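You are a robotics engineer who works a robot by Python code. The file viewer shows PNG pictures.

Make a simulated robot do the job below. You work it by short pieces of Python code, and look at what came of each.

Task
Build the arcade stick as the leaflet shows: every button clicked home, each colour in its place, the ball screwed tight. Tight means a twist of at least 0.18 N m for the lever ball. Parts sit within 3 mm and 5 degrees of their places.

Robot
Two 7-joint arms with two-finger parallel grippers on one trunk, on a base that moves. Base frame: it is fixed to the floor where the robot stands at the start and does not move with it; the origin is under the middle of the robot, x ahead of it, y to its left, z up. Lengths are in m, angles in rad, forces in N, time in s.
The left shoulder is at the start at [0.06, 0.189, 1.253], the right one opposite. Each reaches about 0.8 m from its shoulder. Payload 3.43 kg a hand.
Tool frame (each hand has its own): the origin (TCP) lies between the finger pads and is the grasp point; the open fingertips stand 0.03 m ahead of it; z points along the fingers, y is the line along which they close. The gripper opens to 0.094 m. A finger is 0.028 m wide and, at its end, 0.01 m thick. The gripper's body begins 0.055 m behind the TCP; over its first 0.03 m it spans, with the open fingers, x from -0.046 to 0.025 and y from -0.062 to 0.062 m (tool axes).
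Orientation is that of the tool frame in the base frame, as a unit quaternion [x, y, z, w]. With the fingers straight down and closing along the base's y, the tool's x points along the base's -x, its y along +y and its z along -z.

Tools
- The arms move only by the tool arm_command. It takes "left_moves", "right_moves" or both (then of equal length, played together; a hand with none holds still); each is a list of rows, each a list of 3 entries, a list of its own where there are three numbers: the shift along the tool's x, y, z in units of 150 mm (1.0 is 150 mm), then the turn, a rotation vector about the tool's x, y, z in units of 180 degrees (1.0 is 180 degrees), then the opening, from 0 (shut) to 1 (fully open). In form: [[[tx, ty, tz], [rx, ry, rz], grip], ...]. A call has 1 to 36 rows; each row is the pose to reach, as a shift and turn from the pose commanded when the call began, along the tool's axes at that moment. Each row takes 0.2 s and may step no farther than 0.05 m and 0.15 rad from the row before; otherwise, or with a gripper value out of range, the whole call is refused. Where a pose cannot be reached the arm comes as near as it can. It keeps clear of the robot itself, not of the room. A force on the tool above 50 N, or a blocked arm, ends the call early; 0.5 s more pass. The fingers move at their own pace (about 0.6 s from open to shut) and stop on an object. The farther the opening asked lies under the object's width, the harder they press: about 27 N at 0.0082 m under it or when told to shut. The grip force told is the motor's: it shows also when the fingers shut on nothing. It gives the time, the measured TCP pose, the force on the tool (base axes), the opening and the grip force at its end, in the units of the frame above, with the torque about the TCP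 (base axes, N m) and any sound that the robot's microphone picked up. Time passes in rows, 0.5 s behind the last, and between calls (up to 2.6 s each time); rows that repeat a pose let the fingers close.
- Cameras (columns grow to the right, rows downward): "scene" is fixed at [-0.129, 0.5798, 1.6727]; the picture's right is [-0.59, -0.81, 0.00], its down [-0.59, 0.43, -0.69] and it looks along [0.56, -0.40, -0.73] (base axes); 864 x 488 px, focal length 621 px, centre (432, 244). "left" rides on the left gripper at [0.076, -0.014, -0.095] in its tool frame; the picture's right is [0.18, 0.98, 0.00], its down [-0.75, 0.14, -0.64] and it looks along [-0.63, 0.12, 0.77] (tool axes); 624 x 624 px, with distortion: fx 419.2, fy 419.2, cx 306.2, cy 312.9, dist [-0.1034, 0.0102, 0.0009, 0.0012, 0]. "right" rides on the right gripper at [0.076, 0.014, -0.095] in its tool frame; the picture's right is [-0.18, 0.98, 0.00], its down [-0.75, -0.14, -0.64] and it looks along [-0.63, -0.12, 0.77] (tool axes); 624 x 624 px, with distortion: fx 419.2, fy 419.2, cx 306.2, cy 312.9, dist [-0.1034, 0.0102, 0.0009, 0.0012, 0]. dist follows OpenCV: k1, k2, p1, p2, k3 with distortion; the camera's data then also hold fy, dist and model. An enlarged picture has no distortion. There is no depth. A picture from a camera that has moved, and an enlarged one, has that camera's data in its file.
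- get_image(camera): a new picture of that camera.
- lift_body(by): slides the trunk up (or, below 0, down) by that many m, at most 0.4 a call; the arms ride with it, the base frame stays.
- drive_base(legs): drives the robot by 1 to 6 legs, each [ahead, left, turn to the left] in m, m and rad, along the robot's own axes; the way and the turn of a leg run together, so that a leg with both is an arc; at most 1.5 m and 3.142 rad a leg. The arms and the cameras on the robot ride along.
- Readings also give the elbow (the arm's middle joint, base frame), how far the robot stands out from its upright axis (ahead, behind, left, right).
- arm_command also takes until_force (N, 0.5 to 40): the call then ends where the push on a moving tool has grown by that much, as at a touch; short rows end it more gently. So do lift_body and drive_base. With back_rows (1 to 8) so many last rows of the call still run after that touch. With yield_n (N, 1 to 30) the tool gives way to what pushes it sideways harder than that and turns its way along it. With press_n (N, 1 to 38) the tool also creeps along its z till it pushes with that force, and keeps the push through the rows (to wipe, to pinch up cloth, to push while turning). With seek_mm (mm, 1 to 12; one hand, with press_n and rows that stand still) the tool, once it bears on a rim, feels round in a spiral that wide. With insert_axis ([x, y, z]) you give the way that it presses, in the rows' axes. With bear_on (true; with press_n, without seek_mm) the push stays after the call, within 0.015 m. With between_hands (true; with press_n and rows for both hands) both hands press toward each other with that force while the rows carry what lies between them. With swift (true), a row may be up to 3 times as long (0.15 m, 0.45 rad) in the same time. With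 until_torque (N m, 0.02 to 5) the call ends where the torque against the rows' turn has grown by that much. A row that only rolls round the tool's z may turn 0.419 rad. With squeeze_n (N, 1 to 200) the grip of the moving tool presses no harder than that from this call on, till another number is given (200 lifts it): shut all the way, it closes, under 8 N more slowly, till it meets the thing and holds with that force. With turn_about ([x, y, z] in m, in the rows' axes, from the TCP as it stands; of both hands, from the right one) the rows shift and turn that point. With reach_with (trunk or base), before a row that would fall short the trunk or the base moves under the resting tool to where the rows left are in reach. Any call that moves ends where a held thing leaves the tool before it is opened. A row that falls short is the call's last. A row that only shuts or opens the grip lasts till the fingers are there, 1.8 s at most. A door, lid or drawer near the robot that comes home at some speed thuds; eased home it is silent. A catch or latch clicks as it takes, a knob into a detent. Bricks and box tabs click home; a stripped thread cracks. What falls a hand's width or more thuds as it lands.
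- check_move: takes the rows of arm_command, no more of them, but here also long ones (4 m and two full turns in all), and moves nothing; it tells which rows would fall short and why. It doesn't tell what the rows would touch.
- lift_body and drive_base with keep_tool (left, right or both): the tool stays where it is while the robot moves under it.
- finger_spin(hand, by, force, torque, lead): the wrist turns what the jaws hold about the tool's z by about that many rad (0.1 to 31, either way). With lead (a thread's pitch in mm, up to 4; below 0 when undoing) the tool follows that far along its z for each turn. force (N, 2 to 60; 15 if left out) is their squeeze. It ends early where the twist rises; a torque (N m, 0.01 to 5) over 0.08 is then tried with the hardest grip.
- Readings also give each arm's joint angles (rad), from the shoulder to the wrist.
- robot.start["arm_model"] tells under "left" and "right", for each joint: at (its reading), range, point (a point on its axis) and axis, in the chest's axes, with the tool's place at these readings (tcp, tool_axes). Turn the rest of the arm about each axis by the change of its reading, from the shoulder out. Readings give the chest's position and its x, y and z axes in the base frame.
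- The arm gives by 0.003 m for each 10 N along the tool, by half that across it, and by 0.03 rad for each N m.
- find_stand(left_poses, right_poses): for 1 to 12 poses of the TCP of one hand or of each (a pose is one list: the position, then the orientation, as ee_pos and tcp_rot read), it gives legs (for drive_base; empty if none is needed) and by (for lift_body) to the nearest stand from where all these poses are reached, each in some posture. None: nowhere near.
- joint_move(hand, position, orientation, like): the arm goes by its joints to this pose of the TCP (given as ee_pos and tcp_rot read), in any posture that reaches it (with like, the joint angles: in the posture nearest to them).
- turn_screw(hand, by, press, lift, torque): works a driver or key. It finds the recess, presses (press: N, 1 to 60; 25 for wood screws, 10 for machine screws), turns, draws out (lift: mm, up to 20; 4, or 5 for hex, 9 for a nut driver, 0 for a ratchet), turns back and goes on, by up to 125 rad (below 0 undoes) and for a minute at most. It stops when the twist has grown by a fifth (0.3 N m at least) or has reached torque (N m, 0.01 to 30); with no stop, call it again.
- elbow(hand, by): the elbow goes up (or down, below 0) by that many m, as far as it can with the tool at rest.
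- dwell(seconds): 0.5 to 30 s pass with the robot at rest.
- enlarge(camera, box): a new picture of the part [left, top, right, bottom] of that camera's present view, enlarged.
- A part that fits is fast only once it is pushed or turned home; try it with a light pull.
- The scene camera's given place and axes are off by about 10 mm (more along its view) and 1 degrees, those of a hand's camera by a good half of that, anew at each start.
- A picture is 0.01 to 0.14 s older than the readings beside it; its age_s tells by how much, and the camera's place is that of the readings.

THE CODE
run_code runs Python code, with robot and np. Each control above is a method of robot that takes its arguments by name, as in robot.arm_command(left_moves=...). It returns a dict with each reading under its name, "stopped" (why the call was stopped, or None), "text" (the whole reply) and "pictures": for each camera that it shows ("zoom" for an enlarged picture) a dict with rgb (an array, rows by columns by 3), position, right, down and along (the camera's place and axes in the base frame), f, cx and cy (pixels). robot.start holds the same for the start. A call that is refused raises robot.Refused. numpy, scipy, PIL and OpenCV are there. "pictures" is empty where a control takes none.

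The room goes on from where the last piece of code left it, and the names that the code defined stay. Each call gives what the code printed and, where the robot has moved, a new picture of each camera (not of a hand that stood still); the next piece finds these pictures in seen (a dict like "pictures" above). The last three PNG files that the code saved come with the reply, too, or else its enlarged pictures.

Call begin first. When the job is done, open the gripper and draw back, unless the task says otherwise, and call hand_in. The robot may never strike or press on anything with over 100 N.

Request:
begin()

```text
The code runs in /workdir/runs/start0.
time: 0.0
left_ee_pos: [0.4605, 0.3606, 1.0949]
left_tcp_rot: [0.001, 1.0, -0.001, 0.0]
left_ft_force: [0.6, 0.0, 0.3]
left_wrist_torque: [-0.03, 0.01, -0.04]
left_width: 0.0937
left_grip_force: 0.0
left_joint angles: [0.407, 0.641, 0.096, 1.67, 0.0, 0.733, -0.407]
left_elbow: [0.269, 0.2799, 1.4766]
right_ee_pos: [0.3747, -0.3595, 1.1428]
right_tcp_rot: [0.001, 1.0, 0.001, -0.001]
right_ft_force: [0.1, 0.1, 0.6]
right_wrist_torque: [-0.03, 0.01, 0.01]
right_width: 0.0939
right_grip_force: 0.0
right_joint angles: [0.499, 0.365, 0.079, 2.0, 0.0, 0.7, -0.501]
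right_elbow: [0.1956, -0.2644, 1.5304]
trunk travel left (down, up): [-0.825, 0.165]
robot x, y, heading: [-0.0032, -0.0019, -0.001]
stands out: [0.514, 0.23, 0.423, 0.422]
chest position: [0.0026, -0.0002, 1.2562]
chest axes: [[1.0, 0.0, -0.0016], [0.0, 1.0, -0.0001], [0.0016, 0.0001, 1.0]]
at 0 s; pictures: scene, right, left
```

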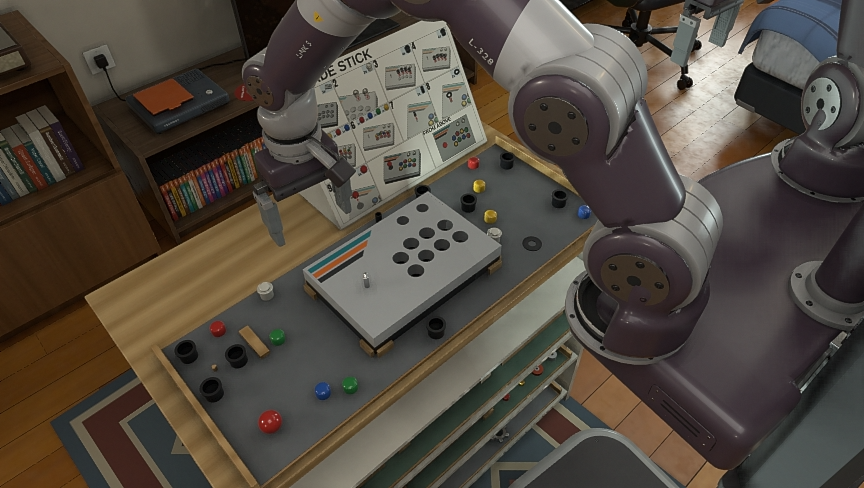

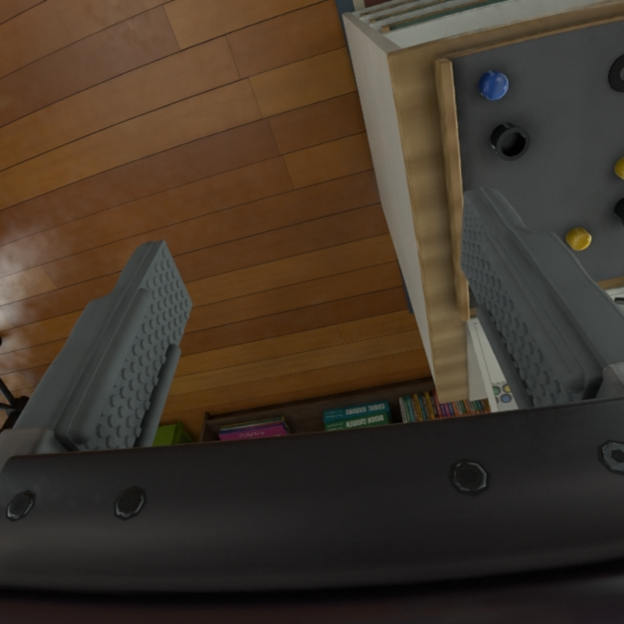

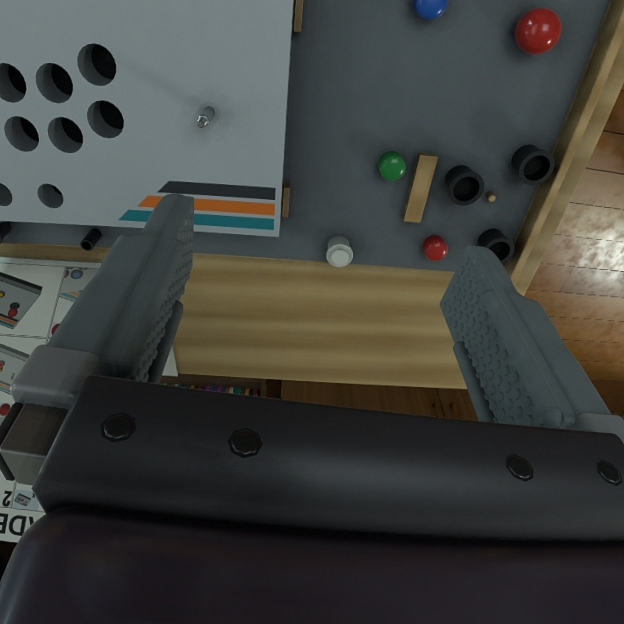

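```python
import json
from PIL import Image
print({k:(v if k not in ('pictures','arm_model','text') else '...') for k,v in robot.start.items()})
print(robot.start['arm_model'])
for k,p in robot.start['pictures'].items():
    print(k,{a:(b if a!='rgb' else b.shape) for a,b in p.items()})
r=robot.enlarge(camera='scene',box=[290,10,500,230])
print(r['text'])
Image.fromarray(r['pictures']['zoom']['rgb']).save('a.png')
r=robot.enlarge(camera='scene',box=[400,130,620,300])
Image.fromarray(r['pictures']['zoom']['rgb']).save('b.png')
r=robot.enlarge(camera='scene',box=[150,260,400,450])
Image.fromarray(r['pictures']['zoom']['rgb']).save('c.png')
```

```text
{'stopped': None, 'text': '...', 'time': 0.0, 'left_ee_pos': [0.4605, 0.3606, 1.0949], 'left_tcp_rot': [0.001, 1.0, -0.001, 0.0], 'left_ft_force': [0.6, 0.0, 0.3], 'left_wrist_torque': [-0.03, 0.01, -0.04], 'left_width': 0.0937, 'left_grip_force': 0.0, 'left_joint angles': [0.407, 0.641, 0.096, 1.67, 0.0, 0.733, -0.407], 'left_elbow': [0.269, 0.2799, 1.4766], 'right_ee_pos': [0.3747, -0.3595, 1.1428], 'right_tcp_rot': [0.001, 1.0, 0.001, -0.001], 'right_ft_force': [0.1, 0.1, 0.6], 'right_wrist_torque': [-0.03, 0.01, 0.01], 'right_width': 0.0939, 'right_grip_force': 0.0, 'right_joint angles': [0.499, 0.365, 0.079, 2.0, 0.0, 0.7, -0.501], 'right_elbow': [0.1956, -0.2644, 1.5304], 'trunk travel left (down, up)': [-0.825, 0.165], 'robot x, y, heading': [-0.0032, -0.0019, -0.001], 'stands out': [0.514, 0.23, 0.423, 0.422], 'chest position': [0.0026, -0.0002, 1.2562], 'chest axes': [[1.0, 0.0, -0.0016], [0.0, 1.0, -0.0001], [0.0016, 0.0001, 1.0]], 'pictures': '...', 'arm_model': '...'}
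{'left': {'at': [0.40631, 0.64019, 0.09669, 1.67028, 0.00035, 0.73391, -0.40666], 'range': [[-2.25147, 2.25147], [-0.31416, 2.70526], [-0.45379, 1.65806], [0.03491, 2.56563], [-2.86234, 2.86234], [-2.00713, 0.95993], [-3.00197, 3.00197]], 'point': [[0.0581, 0.1888, -0.1035], [0.058, 0.1888, -0.0035], [0.1449, 0.2262, 0.124], [0.2663, 0.2786, 0.2184], [0.3433, 0.3117, 0.1776], [0.4567, 0.3604, 0.0412], [0.4569, 0.3604, -0.0288]], 'axis': [[-0.0016, -0.0001, 1.0], [-0.3953, 0.9185, -0.0006], [-0.3953, 0.9185, -0.0006], [-0.3953, 0.9185, -0.0006], [-0.6168, -0.265, 0.7412], [-0.3955, 0.9185, -0.0008], [-0.0022, -0.0001, 1.0]], 'slides': [False, False, False, False, False, False, False], 'tcp': [0.4572, 0.3604, -0.1638], 'tool_axes': [[-1.0, 0.0001, -0.0022], [0.0001, 1.0, 0.0001], [0.0022, 0.0001, -1.0]]}, 'right': {'at': [0.50004, 0.36408, 0.07871, 1.99927, 0.00035, 0.69918, -0.50021], 'range': [[-2.25147, 2.25147], [-0.31416, 2.70526], [-0.45379, 1.65806], [0.03491, 2.56563], [-2.86234, 2.86234], [-2.00713, 0.95993], [-3.00197, 3.00197]], 'point': [[0.0581, -0.1889, -0.1035], [0.058, -0.1889, -0.0035], [0.1073, -0.216, 0.1449], [0.1943, -0.2636, 0.2737], [0.2666, -0.3031, 0.2299], [0.3707, -0.3598, 0.0893], [0.3709, -0.3598, 0.0193]], 'axis': [[0.0016, 0.0001, -1.0], [0.4794, 0.8776, 0.0008], [0.4794, 0.8776, 0.0008], [0.4794, 0.8776, 0.0008], [0.5663, -0.3086, -0.7642], [0.4796, 0.8775, 0.0011], [0.0021, 0.0, -1.0]], 'slides': [False, False, False, False, False, False, False], 'tcp': [0.3712, -0.3598, -0.1157], 'tool_axes': [[-1.0, 0.0, -0.0021], [0.0, 1.0, 0.0], [0.0021, 0.0, -1.0]]}}
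scene {'position': array([-0.129 ,  0.5798,  1.6727]), 'right': array([-0.5883, -0.8087,  0.    ]), 'down': array([-0.587 ,  0.427 , -0.6878]), 'along': array([ 0.5562, -0.4046, -0.7259]), 'f': 621.2, 'cx': 432.0, 'cy': 244.0, 'age_s': 0.117, 'rgb': (488, 864, 3)}
right {'position': array([ 0.3001, -0.3468,  1.2381]), 'right': array([1.836e-01, 9.830e-01, 6.000e-04]), 'down': array([ 0.7544, -0.1413,  0.6411]), 'along': array([ 0.6303, -0.1172, -0.7675]), 'f': 419.2, 'cx': 306.2, 'cy': 312.9, 'fy': 419.2, 'dist': array([-0.1034,  0.0102,  0.0009,  0.0012,  0.    ]), 'model': 'radial', 'age_s': 0.111, 'rgb': (624, 624, 3)}
left {'position': array([0.3846, 0.3463, 1.1899]), 'right': array([-1.841e-01,  9.829e-01,  6.000e-04]), 'down': array([0.7536, 0.1407, 0.6421]), 'along': array([ 0.6311,  0.1186, -0.7666]), 'f': 419.2, 'cx': 306.2, 'cy': 312.9, 'fy': 419.2, 'dist': array([-0.1034,  0.0102,  0.0009,  0.0012,  0.    ]), 'model': 'radial', 'age_s': 0.131, 'rgb': (624, 624, 3)}
2.22 times; it has an f, cx and cy of its own
at 0 s; pictures: a.png, b.png, c.png
```

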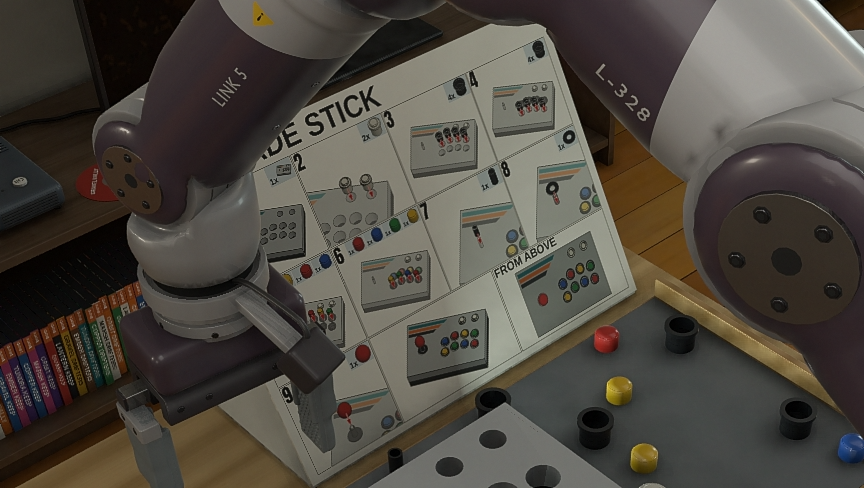

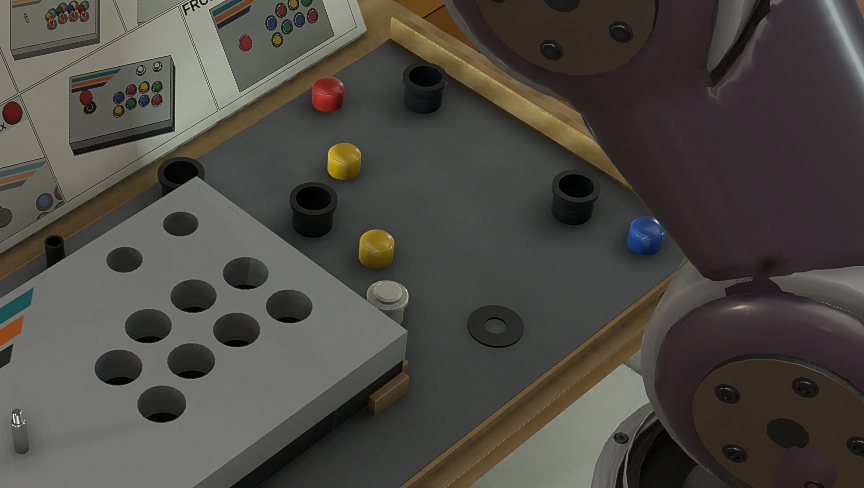

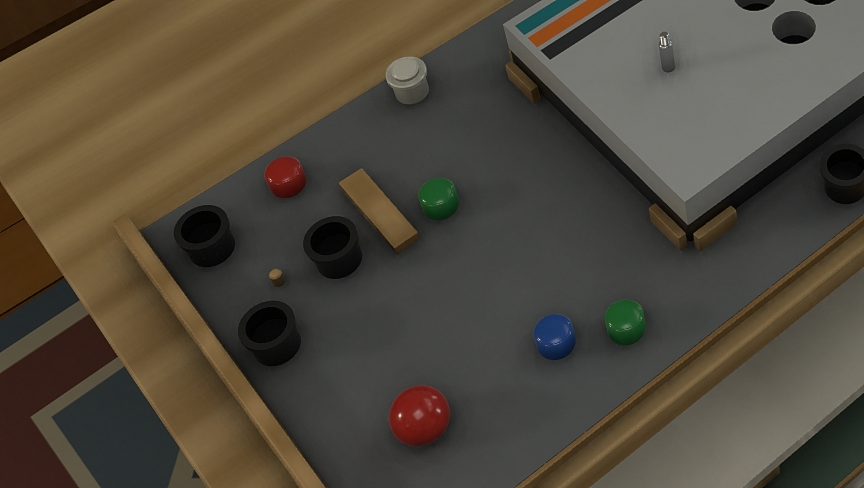

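```python
import cv2, time
from scipy.spatial.transform import Rotation as Rot
np.set_printoptions(precision=4,suppress=True,linewidth=150)
def ray(p,u,v):
    f=p['f']; fy=p.get('fy',f)
    if p.get('dist') is not None:
        K=np.array([[f,0,p['cx']],[0,fy,p['cy']],[0,0,1.]])
        x,y=cv2.undistortPointsIter(np.array([[[u,v]]],float),K,np.array(p['dist'],float),None,None,(3,50,1e-9))[0,0]
    else:
        x,y=(u-p['cx'])/f,(v-p['cy'])/fy
    d=x*np.array(p['right'])+y*np.array(p['down'])+np.array(p['along'])
    return np.array(p['position'],float),d/np.linalg.norm(d)
def proj(p,P):
    P=np.atleast_2d(P)-np.array(p['position'])
    x=P@p['right'];y=P@p['down'];z=P@p['along']
    x=x/z;y=y/z
    if p.get('dist') is not None:
        k1,k2,p1,p2,k3=p['dist'];r2=x*x+y*y;s=1+k1*r2+k2*r2*r2+k3*r2**3
        x,y=x*s+2*p1*x*y+p2*(r2+2*x*x),y*s+p1*(r2+2*y*y)+2*p2*x*y
    return np.stack([x*p['f']+p['cx'],y*p.get('fy',p['f'])+p['cy']],1)
def onz(p,u,v,z):
    o,d=ray(p,u,v); return o+d*(z-o[2])/d[2]
def tri(obs):
    A=np.zeros((3,3));b=np.zeros(3);rs=[ray(*o) for o in obs]
    for o,d in rs:
        M=np.eye(3)-np.outer(d,d);A+=M;b+=M@o
    P=np.linalg.solve(A,b)
    return P,[np.linalg.norm((np.eye(3)-np.outer(d,d))@(P-o)) for o,d in rs]
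S0=robot.start['pictures']
for n,a,b in [('ball',(269,421),(538,31)),('green',(277,335),(392,165)),('red',(218,327),(435,248)),('white',(265,287),(339,255)),('shaft',(365,273),(203,121)),('corner',(303,269),(279,236)),('hole',(416,270),(97,64))]:
    print(n,tri([(S0['scene'],*a),(S0['left'],*b)]))
for n,a,b in [('blue',(584,211),(493,85)),('yel',(479,185),(578,238)),('h',(559,195),(512,143))]:
    print(n,tri([(S0['scene'],*a),(S0['right'],*b)]))
```

```text
ball (array([0.3715, 0.5185, 0.8305]), [np.float64(0.00492482161433616), np.float64(0.00492482161433626)])
green (array([0.4955, 0.44  , 0.8395]), [np.float64(0.002787214136860634), np.float64(0.0027872141368608648)])
red (array([0.5695, 0.5097, 0.8353]), [np.float64(0.0014663531333375319), np.float64(0.001466353133337365)])
white (array([0.5825, 0.4141, 0.8574]), [np.float64(0.0011846601416331736), np.float64(0.0011846601416331348)])
shaft (array([0.4642, 0.2895, 0.9165]), [np.float64(0.0068169262387591505), np.float64(0.006816926238759219)])
corner (array([0.5512, 0.3541, 0.893 ]), [np.float64(0.0027732794413713627), np.float64(0.002773279441371393)])
hole (array([0.4522, 0.2   , 0.8685]), [np.float64(0.009198068366856079), np.float64(0.009198068366856075)])
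blue (array([ 0.4093, -0.1891,  0.8247]), [np.float64(0.0064148679320767486), np.float64(0.006414867932076722)])
yel (array([ 0.596 , -0.0717,  0.82  ]), [np.float64(0.005764965711422539), np.float64(0.005764965711422397)])
h (array([ 0.4638, -0.1711,  0.8358]), [np.float64(0.006799211697274465), np.float64(0.0067992116972743774)])
at 0 s; pictures: none, as the robot has not moved
```

```python
ST={}
def upd(r):
    for k,v in r.items():
        if k not in('pictures','text'): ST[k]=v
    return r
upd(robot.start)
def pose(h):
    return np.array(ST[h+'_ee_pos'],float),Rot.from_quat(ST[h+'_tcp_rot'])
RD=Rot.from_quat([0,1,0,0])
def Rdown(yaw=0,pitch=0,roll=0):
    # yaw about base z (deg); pitch>0 tilts fingers forward (+x of yawed frame)
    return Rot.from_euler('z',yaw,degrees=True)*Rot.from_euler('y',-pitch,degrees=True)*Rot.from_euler('x',roll,degrees=True)*RD
GR={'left':1.0,'right':1.0}
def rows_for(h,wps,step=0.04,astep=0.13):
    p0,R0=pose(h); rows=[]; pp,Rp=p0,R0; g=GR[h]
    for w in wps:
        p=np.array(w[0],float); R=w[1] if w[1] is not None else Rp
        if len(w)>2 and w[2] is not None: g=w[2]
        rv=(Rp.inv()*R).as_rotvec()
        n=max(1,int(np.ceil(max(np.linalg.norm(p-pp)/step,np.linalg.norm(rv)/astep))))
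        for i in range(1,n+1):
            q=pp+(p-pp)*i/n; Q=Rp*Rot.from_rotvec(rv*i/n)
            rows.append([(R0.inv().apply(q-p0)/0.15).tolist(),((R0.inv()*Q).as_rotvec()/np.pi).tolist(),float(g)])
        pp,Rp=p,R
    return rows,g
def brief(h,r):
    p,R=pose(h)
    t=r['text']
    print(f"t={ST['time']} {h} p={p} zax={R.apply([0,0,1]).round(3)} F={ST[h+'_ft_force']} T={ST[h+'_wrist_torque']} w={ST[h+'_width']} g={ST[h+'_grip_force']} stop={r['stopped']}")
    known=('time','left_','right_','trunk travel','robot x','stands out','chest')
    ex=[l for l in t.split('\n') if not l.startswith(known) and l.strip()]
    if ex: print('   >>',' | '.join(ex))
def path(h,wps,step=0.04,astep=0.13,quiet=False,**kw):
    rows,g=rows_for(h,wps,step,astep)
    assert len(rows)<=36,len(rows)
    r=upd(robot.arm_command(**{h+'_moves':rows},**kw)); GR[h]=g
    if not quiet or r['stopped']: brief(h,r)
    return r
def goto(h,p,R=None,g=None,**kw):
    return path(h,[(p,R,g)],**kw)
def chk(h,wps):
    rows,g=rows_for(h,wps)
    print(robot.check_move(**{h+'_moves':rows})['text'])
def save(p,n):
    Image.fromarray(p['rgb']).save(n)
def img(c):
    return robot.get_image(camera=c)['pictures'][c]
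def zoom(c,box,n=None):
    p=robot.enlarge(camera=c,box=[int(b) for b in box])['pictures']['zoom']
    if n: save(p,n)
    return p
chk('left',[([0.45,0.16,1.15],Rdown(0,40))])
r=goto('left',[0.45,0.16,1.15],Rdown(0,40))
print(r['text']); print(r['pictures'].keys())
```

```text
every row is in reach
t=1.9 left p=[0.4505 0.1597 1.1502] zax=[ 0.643  0.006 -0.766] F=[-0.4, 0.5, -0.9] T=[0.01, -0.04, -0.01] w=0.0937 g=0.0 stop=None
   >> left joints allow a turn about the tool's z of: [2.793, -3.665]
time: 1.9
left_ee_pos: [0.4505, 0.1597, 1.1502]
left_tcp_rot: [0.0, 0.94, 0.003, 0.342]
left_ft_force: [-0.4, 0.5, -0.9]
left_wrist_torque: [0.01, -0.04, -0.01]
left_width: 0.0937
left_grip_force: 0.0
left_joint angles: [-0.117, -0.307, 0.988, 1.866, 0.679, -0.127, -0.588]
left_elbow: [0.1378, 0.1792, 1.5079]
right_ee_pos: [0.3747, -0.3602, 1.1428]
right_tcp_rot: [0.001, 1.0, 0.001, -0.002]
right_ft_force: [-0.5, 1.0, -1.0]
right_wrist_torque: [-0.02, -0.01, 0.02]
right_width: 0.0939
right_grip_force: 0.0
right_joint angles: [0.499, 0.372, 0.082, 1.997, -0.002, 0.693, -0.499]
right_elbow: [0.2005, -0.2646, 1.532]
left joints allow a turn about the tool's z of: [2.793, -3.665]
trunk travel left (down, up): [-0.825, 0.165]
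robot x, y, heading: [-0.0032, -0.0019, -0.001]
stands out: [0.481, 0.23, 0.261, 0.422]
chest position: [0.0011, 0.0004, 1.2587]
chest axes: [[1.0, 0.0001, -0.0011], [-0.0001, 1.0, 0.0003], [0.0011, -0.0003, 1.0]]
dict_keys([])
at 2 s; pictures: scene, left
```

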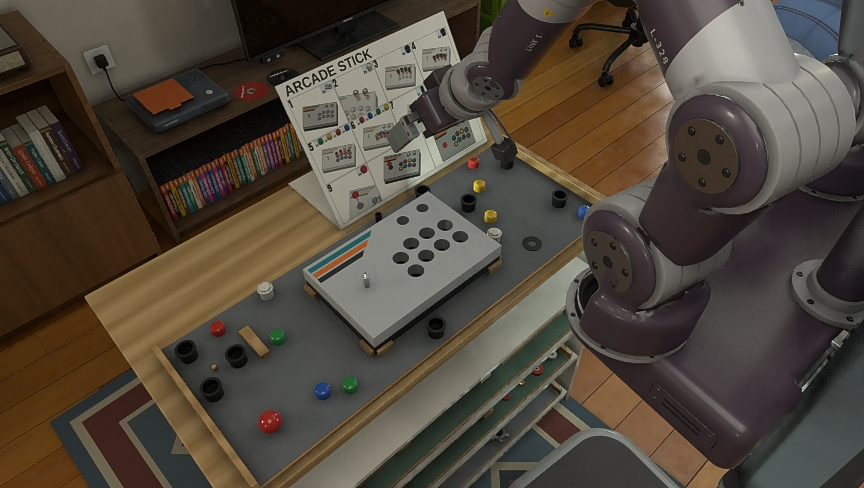

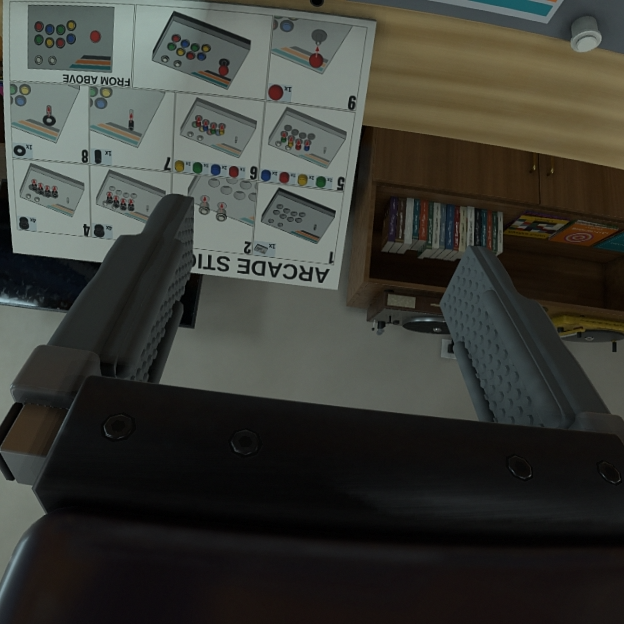

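```python
r=goto('left',[0.47,0.10,1.13],Rdown(-5,35))
p=img('left')
def zs(c,box,n,flip=True):
    p=zoom(c,box); a=p['rgb']
    if flip: a=a[::-1,::-1]
    a=(255*(a/255.)**0.75).astype(np.uint8)
    Image.fromarray(a).save(n); return p
Image.fromarray(p['rgb'][::-1,::-1]).save('a.png')
```

```text
t=3.7 left p=[0.4708 0.0992 1.1286] zax=[ 0.572 -0.053 -0.819] F=[0.4, -0.6, 0.5] T=[0.02, 0.03, 0.01] w=0.0937 g=0.0 stop=None
   >> left joints allow a turn about the tool's z of: [2.618, -5.411]
at 4 s; pictures: scene, left, a.png
```

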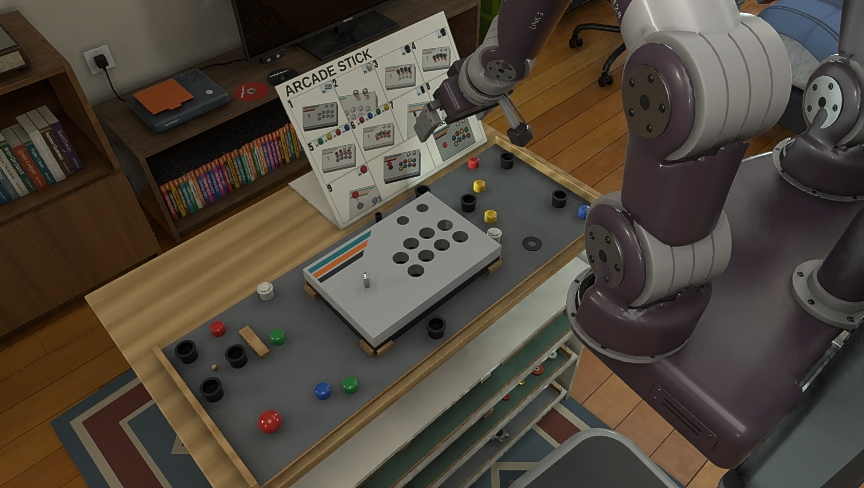

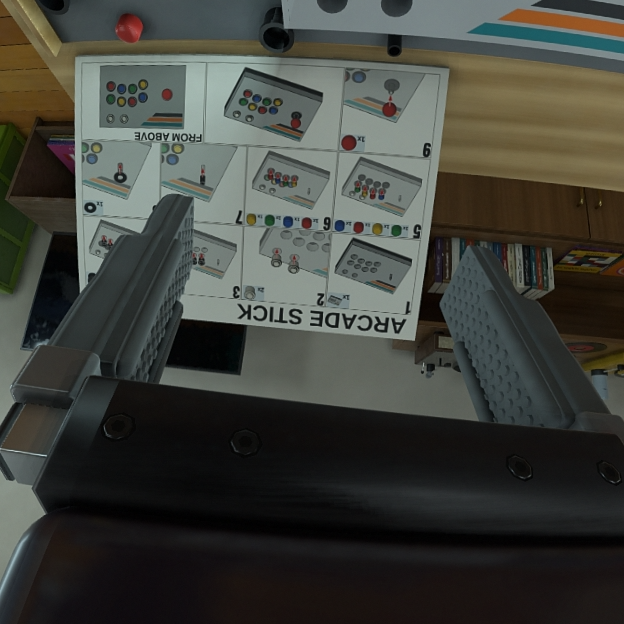

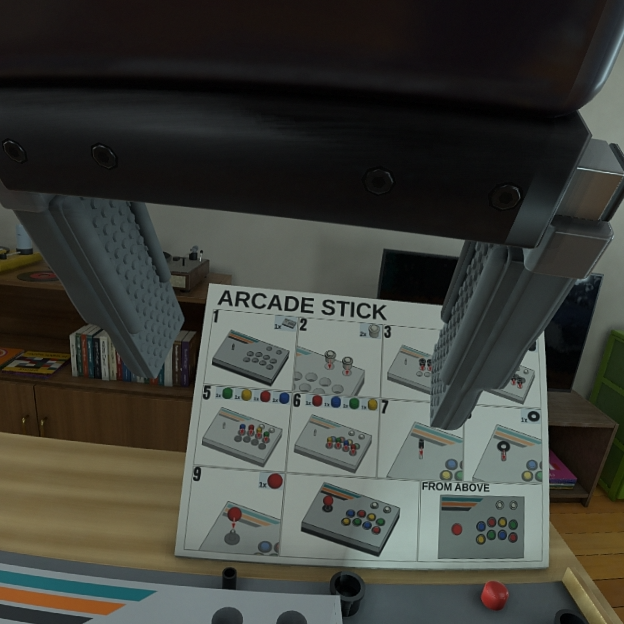

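```python
zs('left',[235,140,435,320],'a.png')
zs('left',[75,55,215,150],'b.png')
zs('left',[200,55,440,160],'c.png')
```

```text
at 4 s; pictures: a.png, b.png, c.png
```

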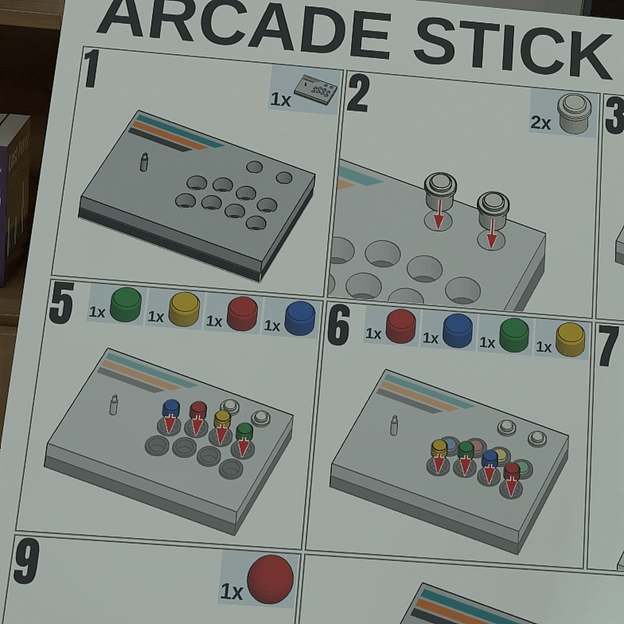

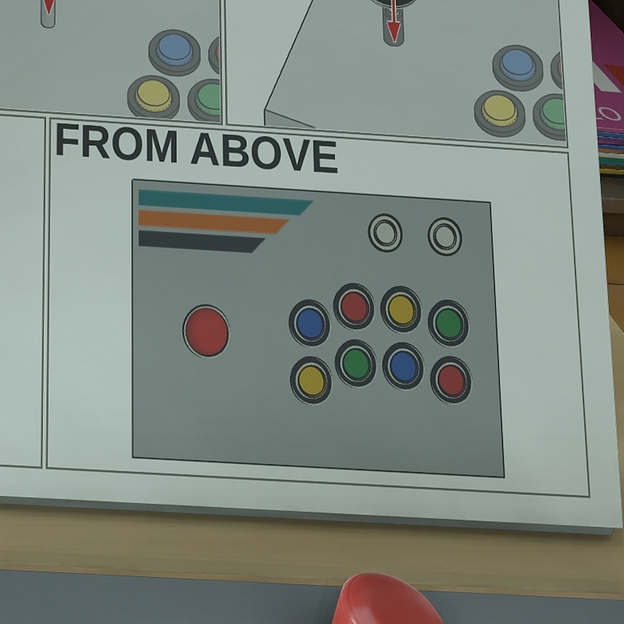

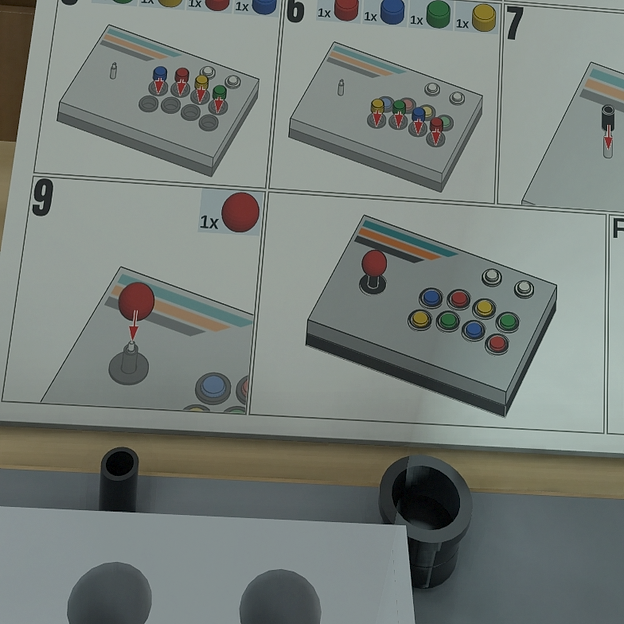

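```python
r=goto('left',[0.47,0.04,1.13],Rdown(-17,35))
p=img('left')
Image.fromarray(p['rgb'][::-1,::-1]).save('a.png')
zs('left',[200,130,390,320],'b.png')
```

```text
t=4.8 left p=[0.4697 0.0412 1.1304] zax=[ 0.545 -0.167 -0.822] F=[-1.3, 0.3, 0.7] T=[0.01, 0.02, -0.02] w=0.0937 g=0.1 stop=None
   >> left joints allow a turn about the tool's z of: [2.793, -5.76]
at 5 s; pictures: scene, left, a.png, b.png
```

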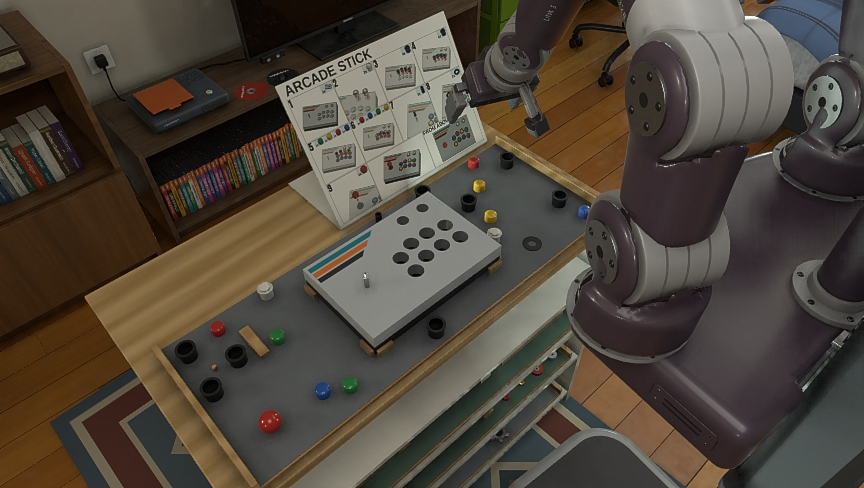

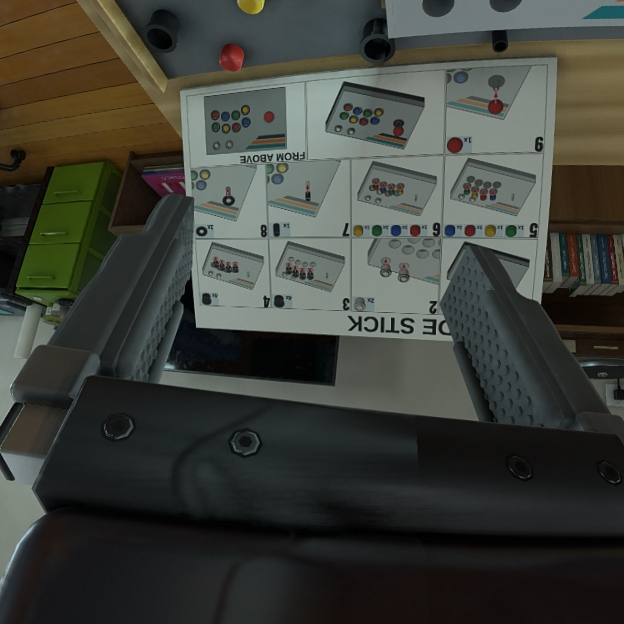

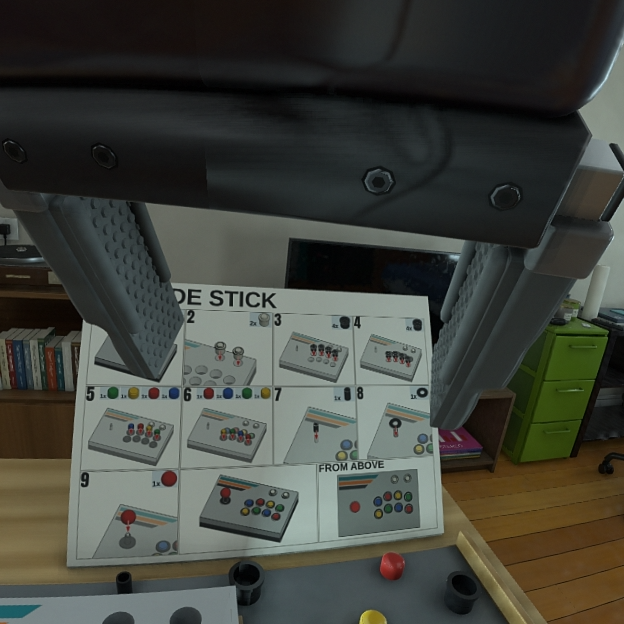

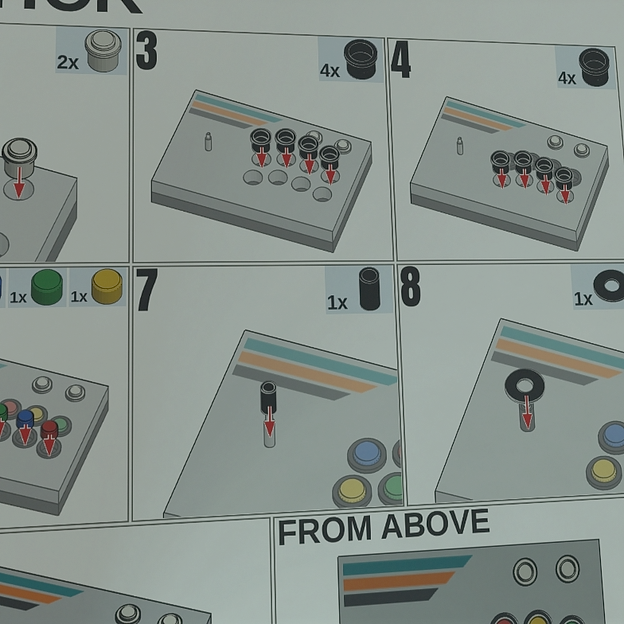

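```python
CAL={'left':[],'right':[]}
def cap(h,store=True):
    p=img(h); p=dict(p); p['ee']=pose(h); p['h']=h
    if store: CAL[h].append(p)
    return p
def mosaic(ims,n,cols=3,s=1.0):
    ims=[cv2.resize(i,None,fx=s,fy=s,interpolation=cv2.INTER_AREA) if s!=1 else i for i in ims]
    while len(ims)%cols: ims.append(np.zeros_like(ims[0]))
    Image.fromarray(np.vstack([np.hstack(ims[i:i+cols]) for i in range(0,len(ims),cols)])).save(n)
views=[([0.50,0.17,1.02],Rdown(0,0)),([0.47,0.17,1.00],Rdown(0,-20)),([0.49,0.20,1.0],Rdown(45,-10)),([0.48,0.20,1.0],Rdown(90,-10)),([0.48,0.14,1.0],Rdown(-45,-10)),([0.48,0.13,1.0],Rdown(-90,-10))]
for p,R in views:
    goto('left',p,R); cap('left')
mosaic([c['rgb'] for c in CAL['left']],'a.png')
```

```text
t=8.2 left p=[0.4999 0.1696 1.0208] zax=[ 0.002 -0.002 -1.   ] F=[-0.7, -0.3, 0.1] T=[0.02, -0.03, -0.02] w=0.0937 g=0.1 stop=None
   >> left joints allow a turn about the tool's z of: [2.967, -2.967]
t=9.4 left p=[0.4676 0.1688 0.9993] zax=[-0.337  0.002 -0.941] F=[-0.2, 0.1, 0.2] T=[0.02, 0.0, 0.05] w=0.0937 g=0.1 stop=None
   >> left joints allow a turn about the tool's z of: [2.967, -2.967]
t=11.3 left p=[0.4938 0.2008 1.    ] zax=[-0.126 -0.123 -0.984] F=[0.7, 0.0, -0.6] T=[-0.01, -0.01, 0.0] w=0.0937 g=0.0 stop=None
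   >> left joints allow a turn about the tool's z of: [3.491, -2.443]
t=13.2 left p=[0.4788 0.1995 0.9998] zax=[-0.004 -0.176 -0.984] F=[0.1, 0.0, -0.1] T=[-0.03, 0.0, -0.01] w=0.0937 g=0.0 stop=None
   >> left joints allow a turn about the tool's z of: [4.014, -1.745]
t=18.0 left p=[0.4802 0.1402 1.0009] zax=[-0.121  0.124 -0.985] F=[-0.2, -0.1, 0.3] T=[-0.03, 0.02, 0.01] w=0.0937 g=0.1 stop=None
   >> left joints allow a turn about the tool's z of: [2.443, -3.491]
t=19.9 left p=[0.4798 0.1299 1.0008] zax=[ 0.001  0.176 -0.984] F=[0.1, 0.0, 0.7] T=[0.01, 0.0, -0.02] w=0.0937 g=0.0 stop=None
   >> left joints allow a turn about the tool's z of: [1.92, -4.014]
at 20 s; pictures: scene, left, a.png
```

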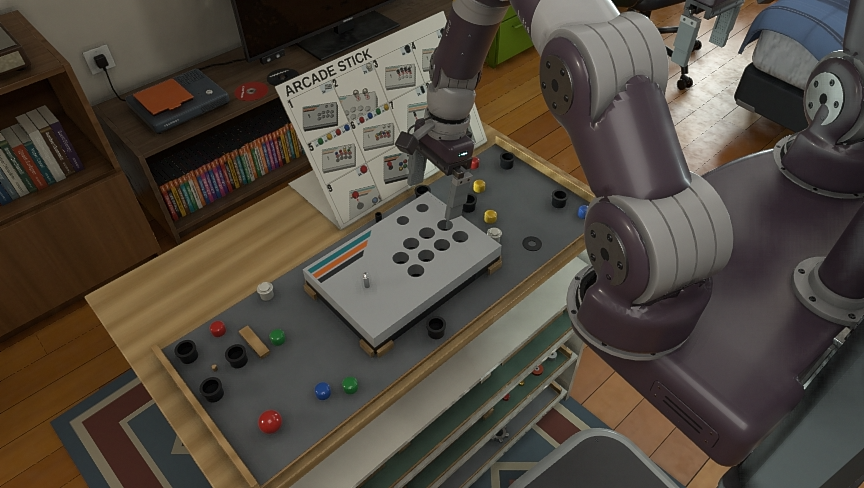

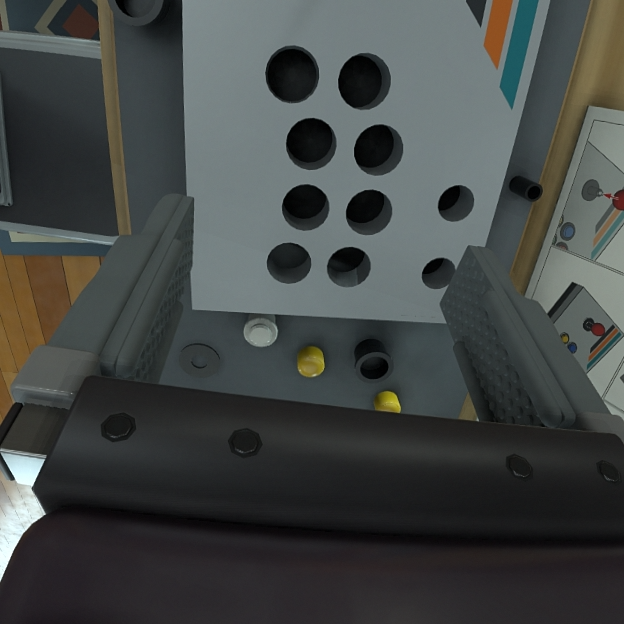

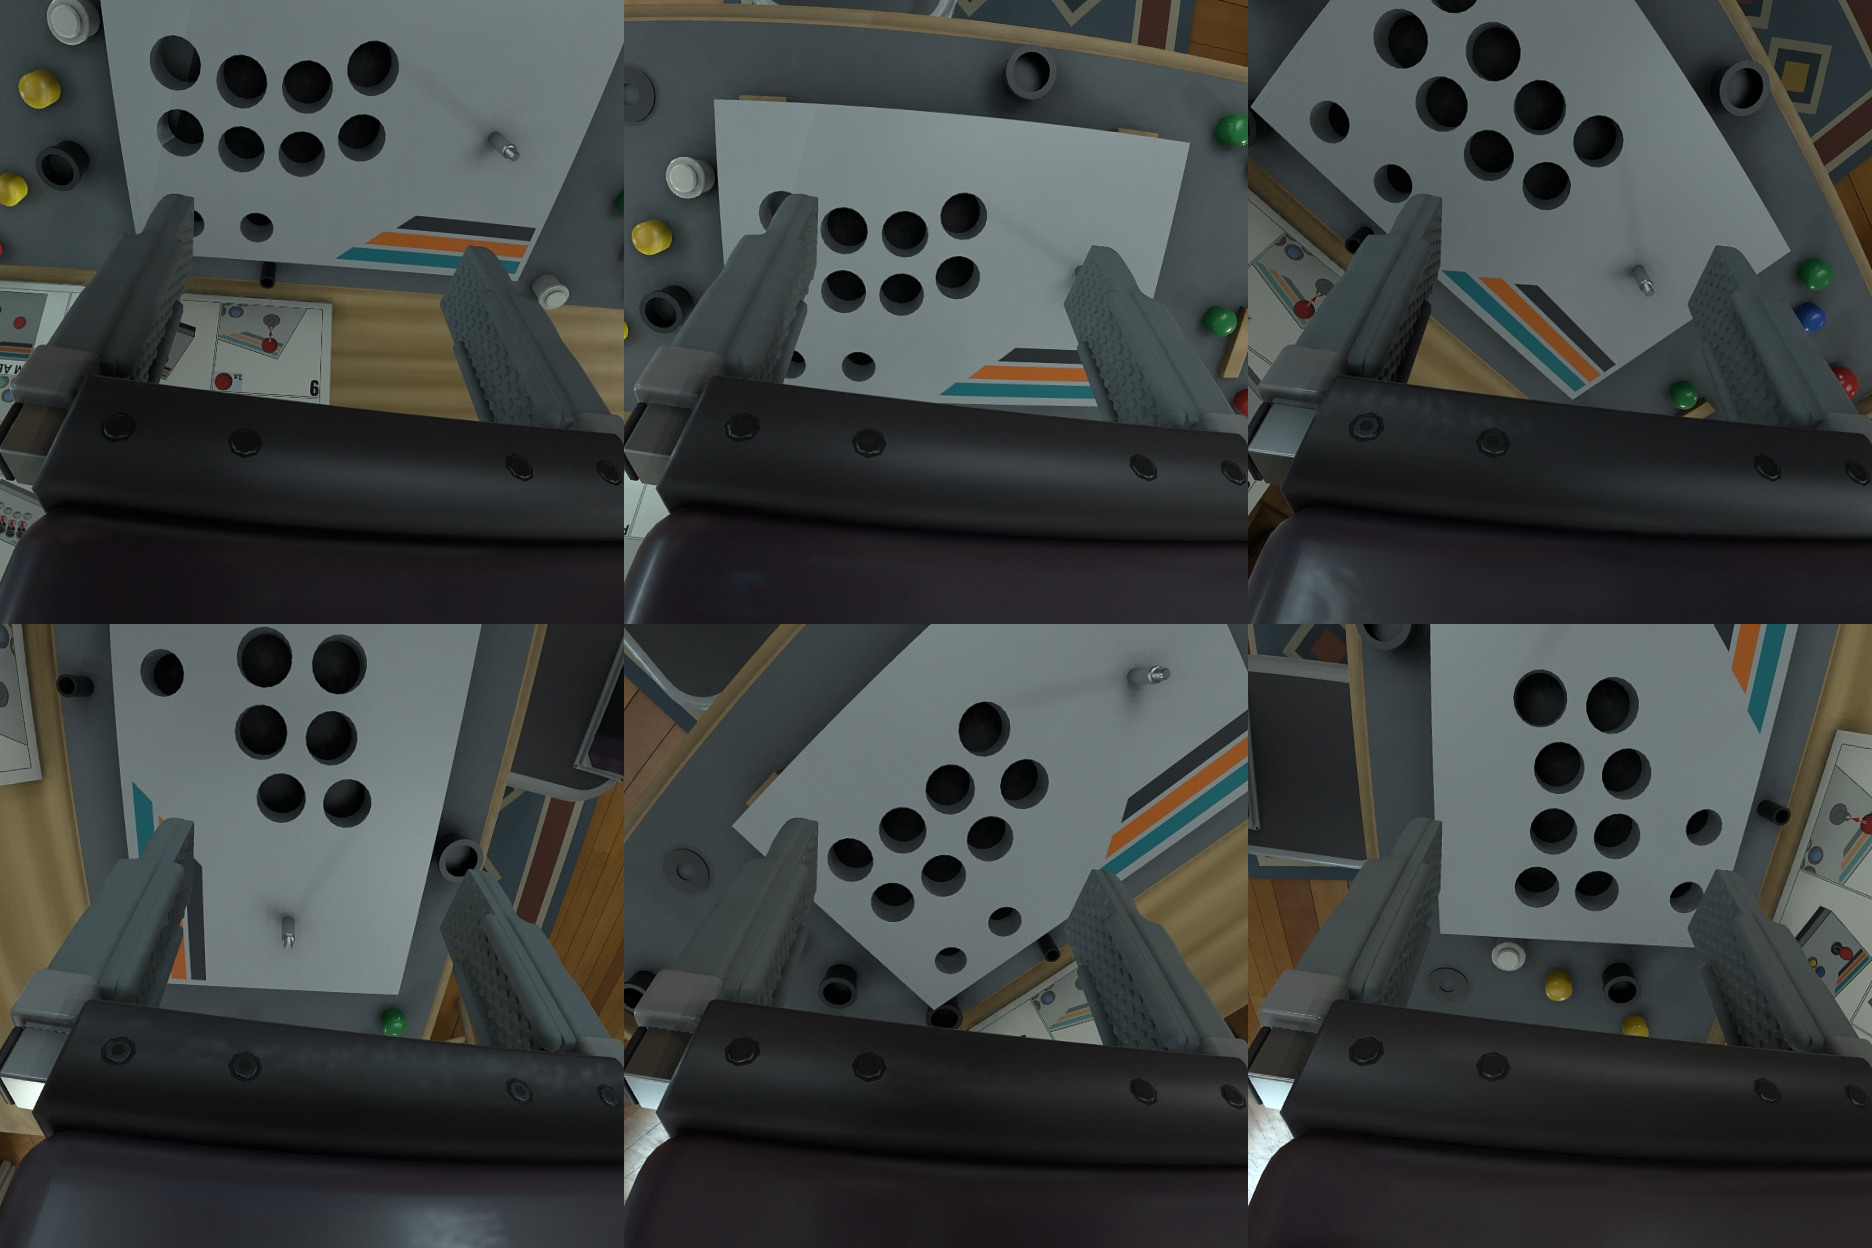

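```python
views=[([0.48,0.10,0.96],Rdown(-90,-5)),([0.49,0.15,0.96],Rdown(-20,0)),([0.46,0.16,0.96],Rdown(0,10)),([0.49,0.18,1.08],Rdown(0,-25)),([0.49,0.22,1.0],Rdown(0,-15,-20)),([0.49,0.08,1.0],Rdown(0,-15,20))]
for p,R in views:
    goto('left',p,R,quiet=True); cap('left')
goto('left',[0.42,0.45,1.05],Rdown(0,0))
chk('right',[([0.48,0.12,1.02],Rdown(0,0))])
mosaic([c['rgb'] for c in CAL['left'][6:]],'a.png',s=0.7)
```

```text
t=31.5 left p=[0.4205 0.4506 1.0487] zax=[-0.002  0.    -1.   ] F=[0.6, 0.5, 0.3] T=[-0.02, -0.03, 0.02] w=0.0937 g=0.2 stop=None
   >> left joints allow a turn about the tool's z of: [2.269, -3.665]
every row is in reach
at 32 s; pictures: scene, left, a.png
```

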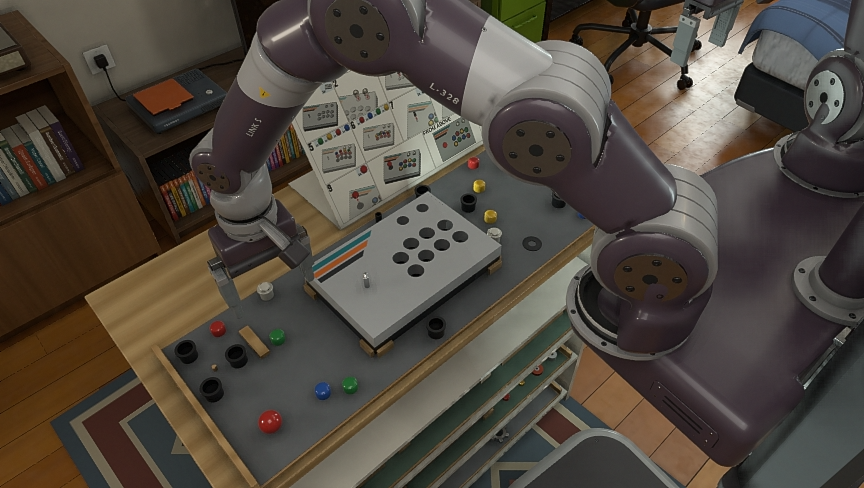

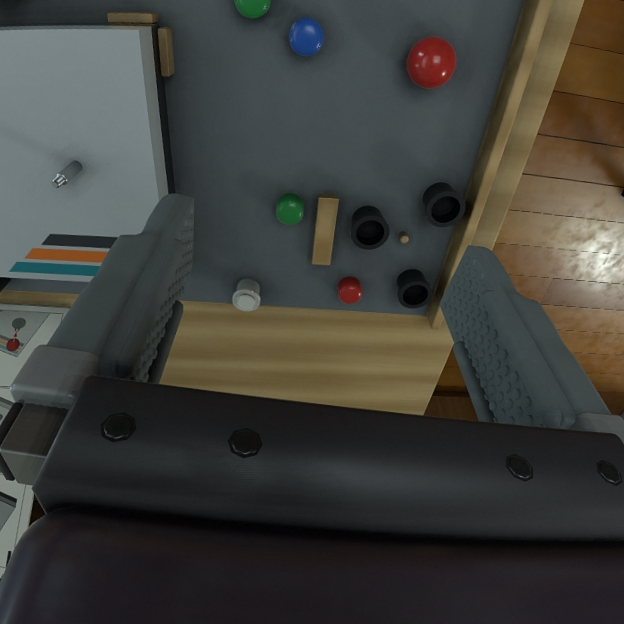

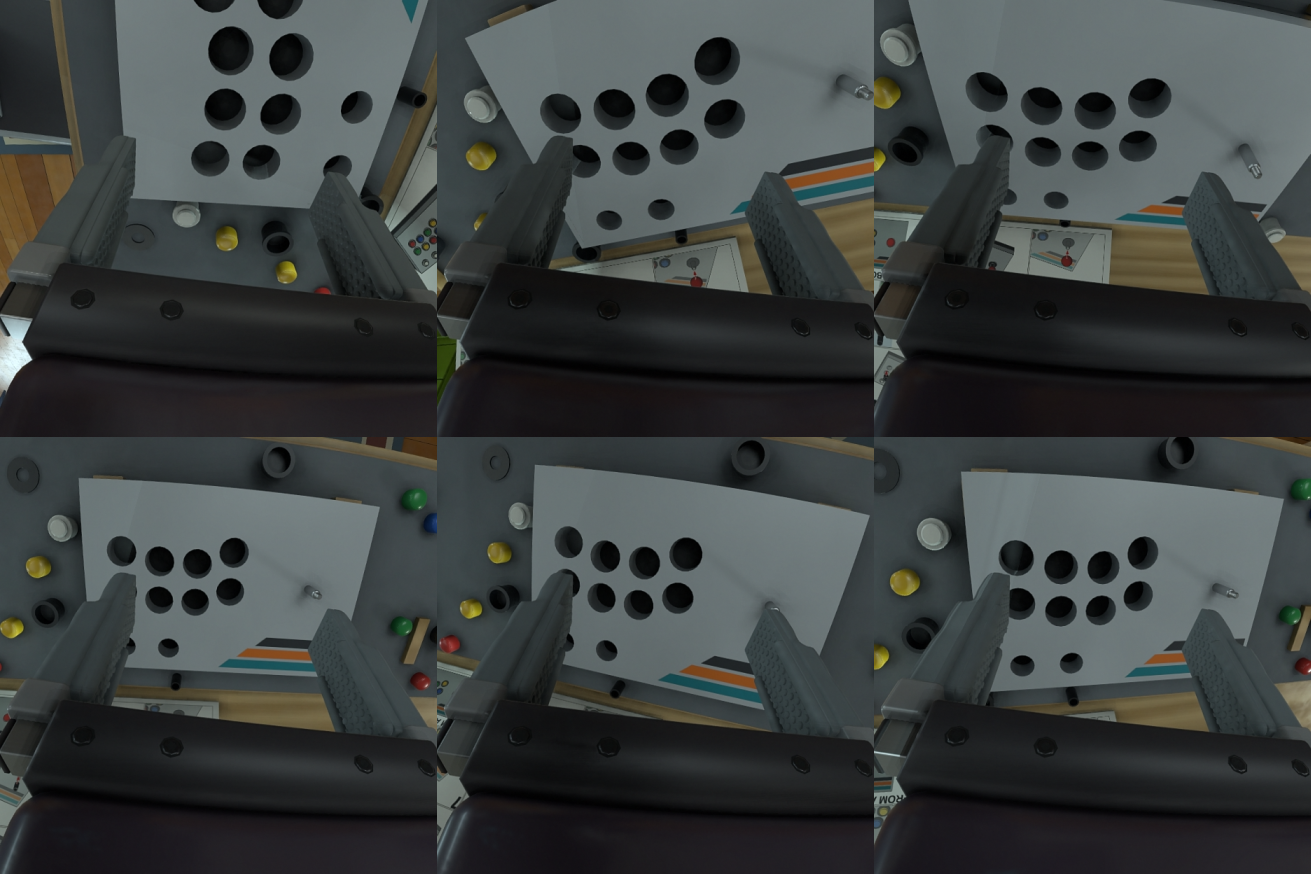

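```python
goto('right',[0.45,-0.1,1.05],Rdown(0,0)); RT0=cap('right',False)
views=[([0.49,0.13,1.02],Rdown(0,0)),([0.47,0.14,1.00],Rdown(0,-20)),([0.49,0.16,1.0],Rdown(45,-10)),([0.48,0.16,1.0],Rdown(90,-10)),([0.48,0.15,0.96],Rdown(70,-5)),([0.49,0.14,0.96],Rdown(20,0)),([0.46,0.14,0.96],Rdown(0,10)),([0.48,0.12,1.0],Rdown(-45,-10)),([0.48,0.11,1.0],Rdown(-85,-10)),([0.48,0.14,1.08],Rdown(0,-25)),([0.49,0.19,1.0],Rdown(0,-15,20)),([0.49,0.07,1.0],Rdown(0,-15,-20))]
for p,R in views:
    goto('right',p,R,quiet=True); cap('right'); print(pose('right')[0]-p)
goto('right',[0.45,-0.1,1.05],Rdown(0,0))
mosaic([c['rgb'] for c in CAL['right']],'a.png',cols=4,s=0.6)
```

```text
t=34.4 right p=[ 0.4492 -0.0997  1.0485] zax=[-0.002  0.    -1.   ] F=[0.1, -0.8, 0.1] T=[0.01, 0.07, 0.01] w=0.0939 g=0.0 stop=None
   >> right joints allow a turn about the tool's z of: [2.793, -3.142]
[-0.0015 -0.0019  0.0005]
[ 0.0163 -0.0093  0.0177]
[-0.0057 -0.0281  0.016 ]
[ 0.0039 -0.0269  0.0151]
[ 0.0013 -0.0165  0.045 ]
[0.0006 0.002  0.0024]
[-0.0013 -0.0011 -0.0003]
[ 0.0023 -0.0003  0.0011]
[-0.002   0.0003 -0.001 ]
[ 0.     -0.0202 -0.0525]
[-0.0078 -0.0345  0.0137]
[-0.007   0.0844  0.0141]
t=50.0 right p=[ 0.4494 -0.0996  1.051 ] zax=[ 0.  0. -1.] F=[0.2, -0.8, -0.3] T=[0.0, -0.03, 0.01] w=0.0939 g=0.0 stop=None
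   >> right joints allow a turn about the tool's z of: [2.793, -3.142]
at 50 s; pictures: scene, right, a.png
```

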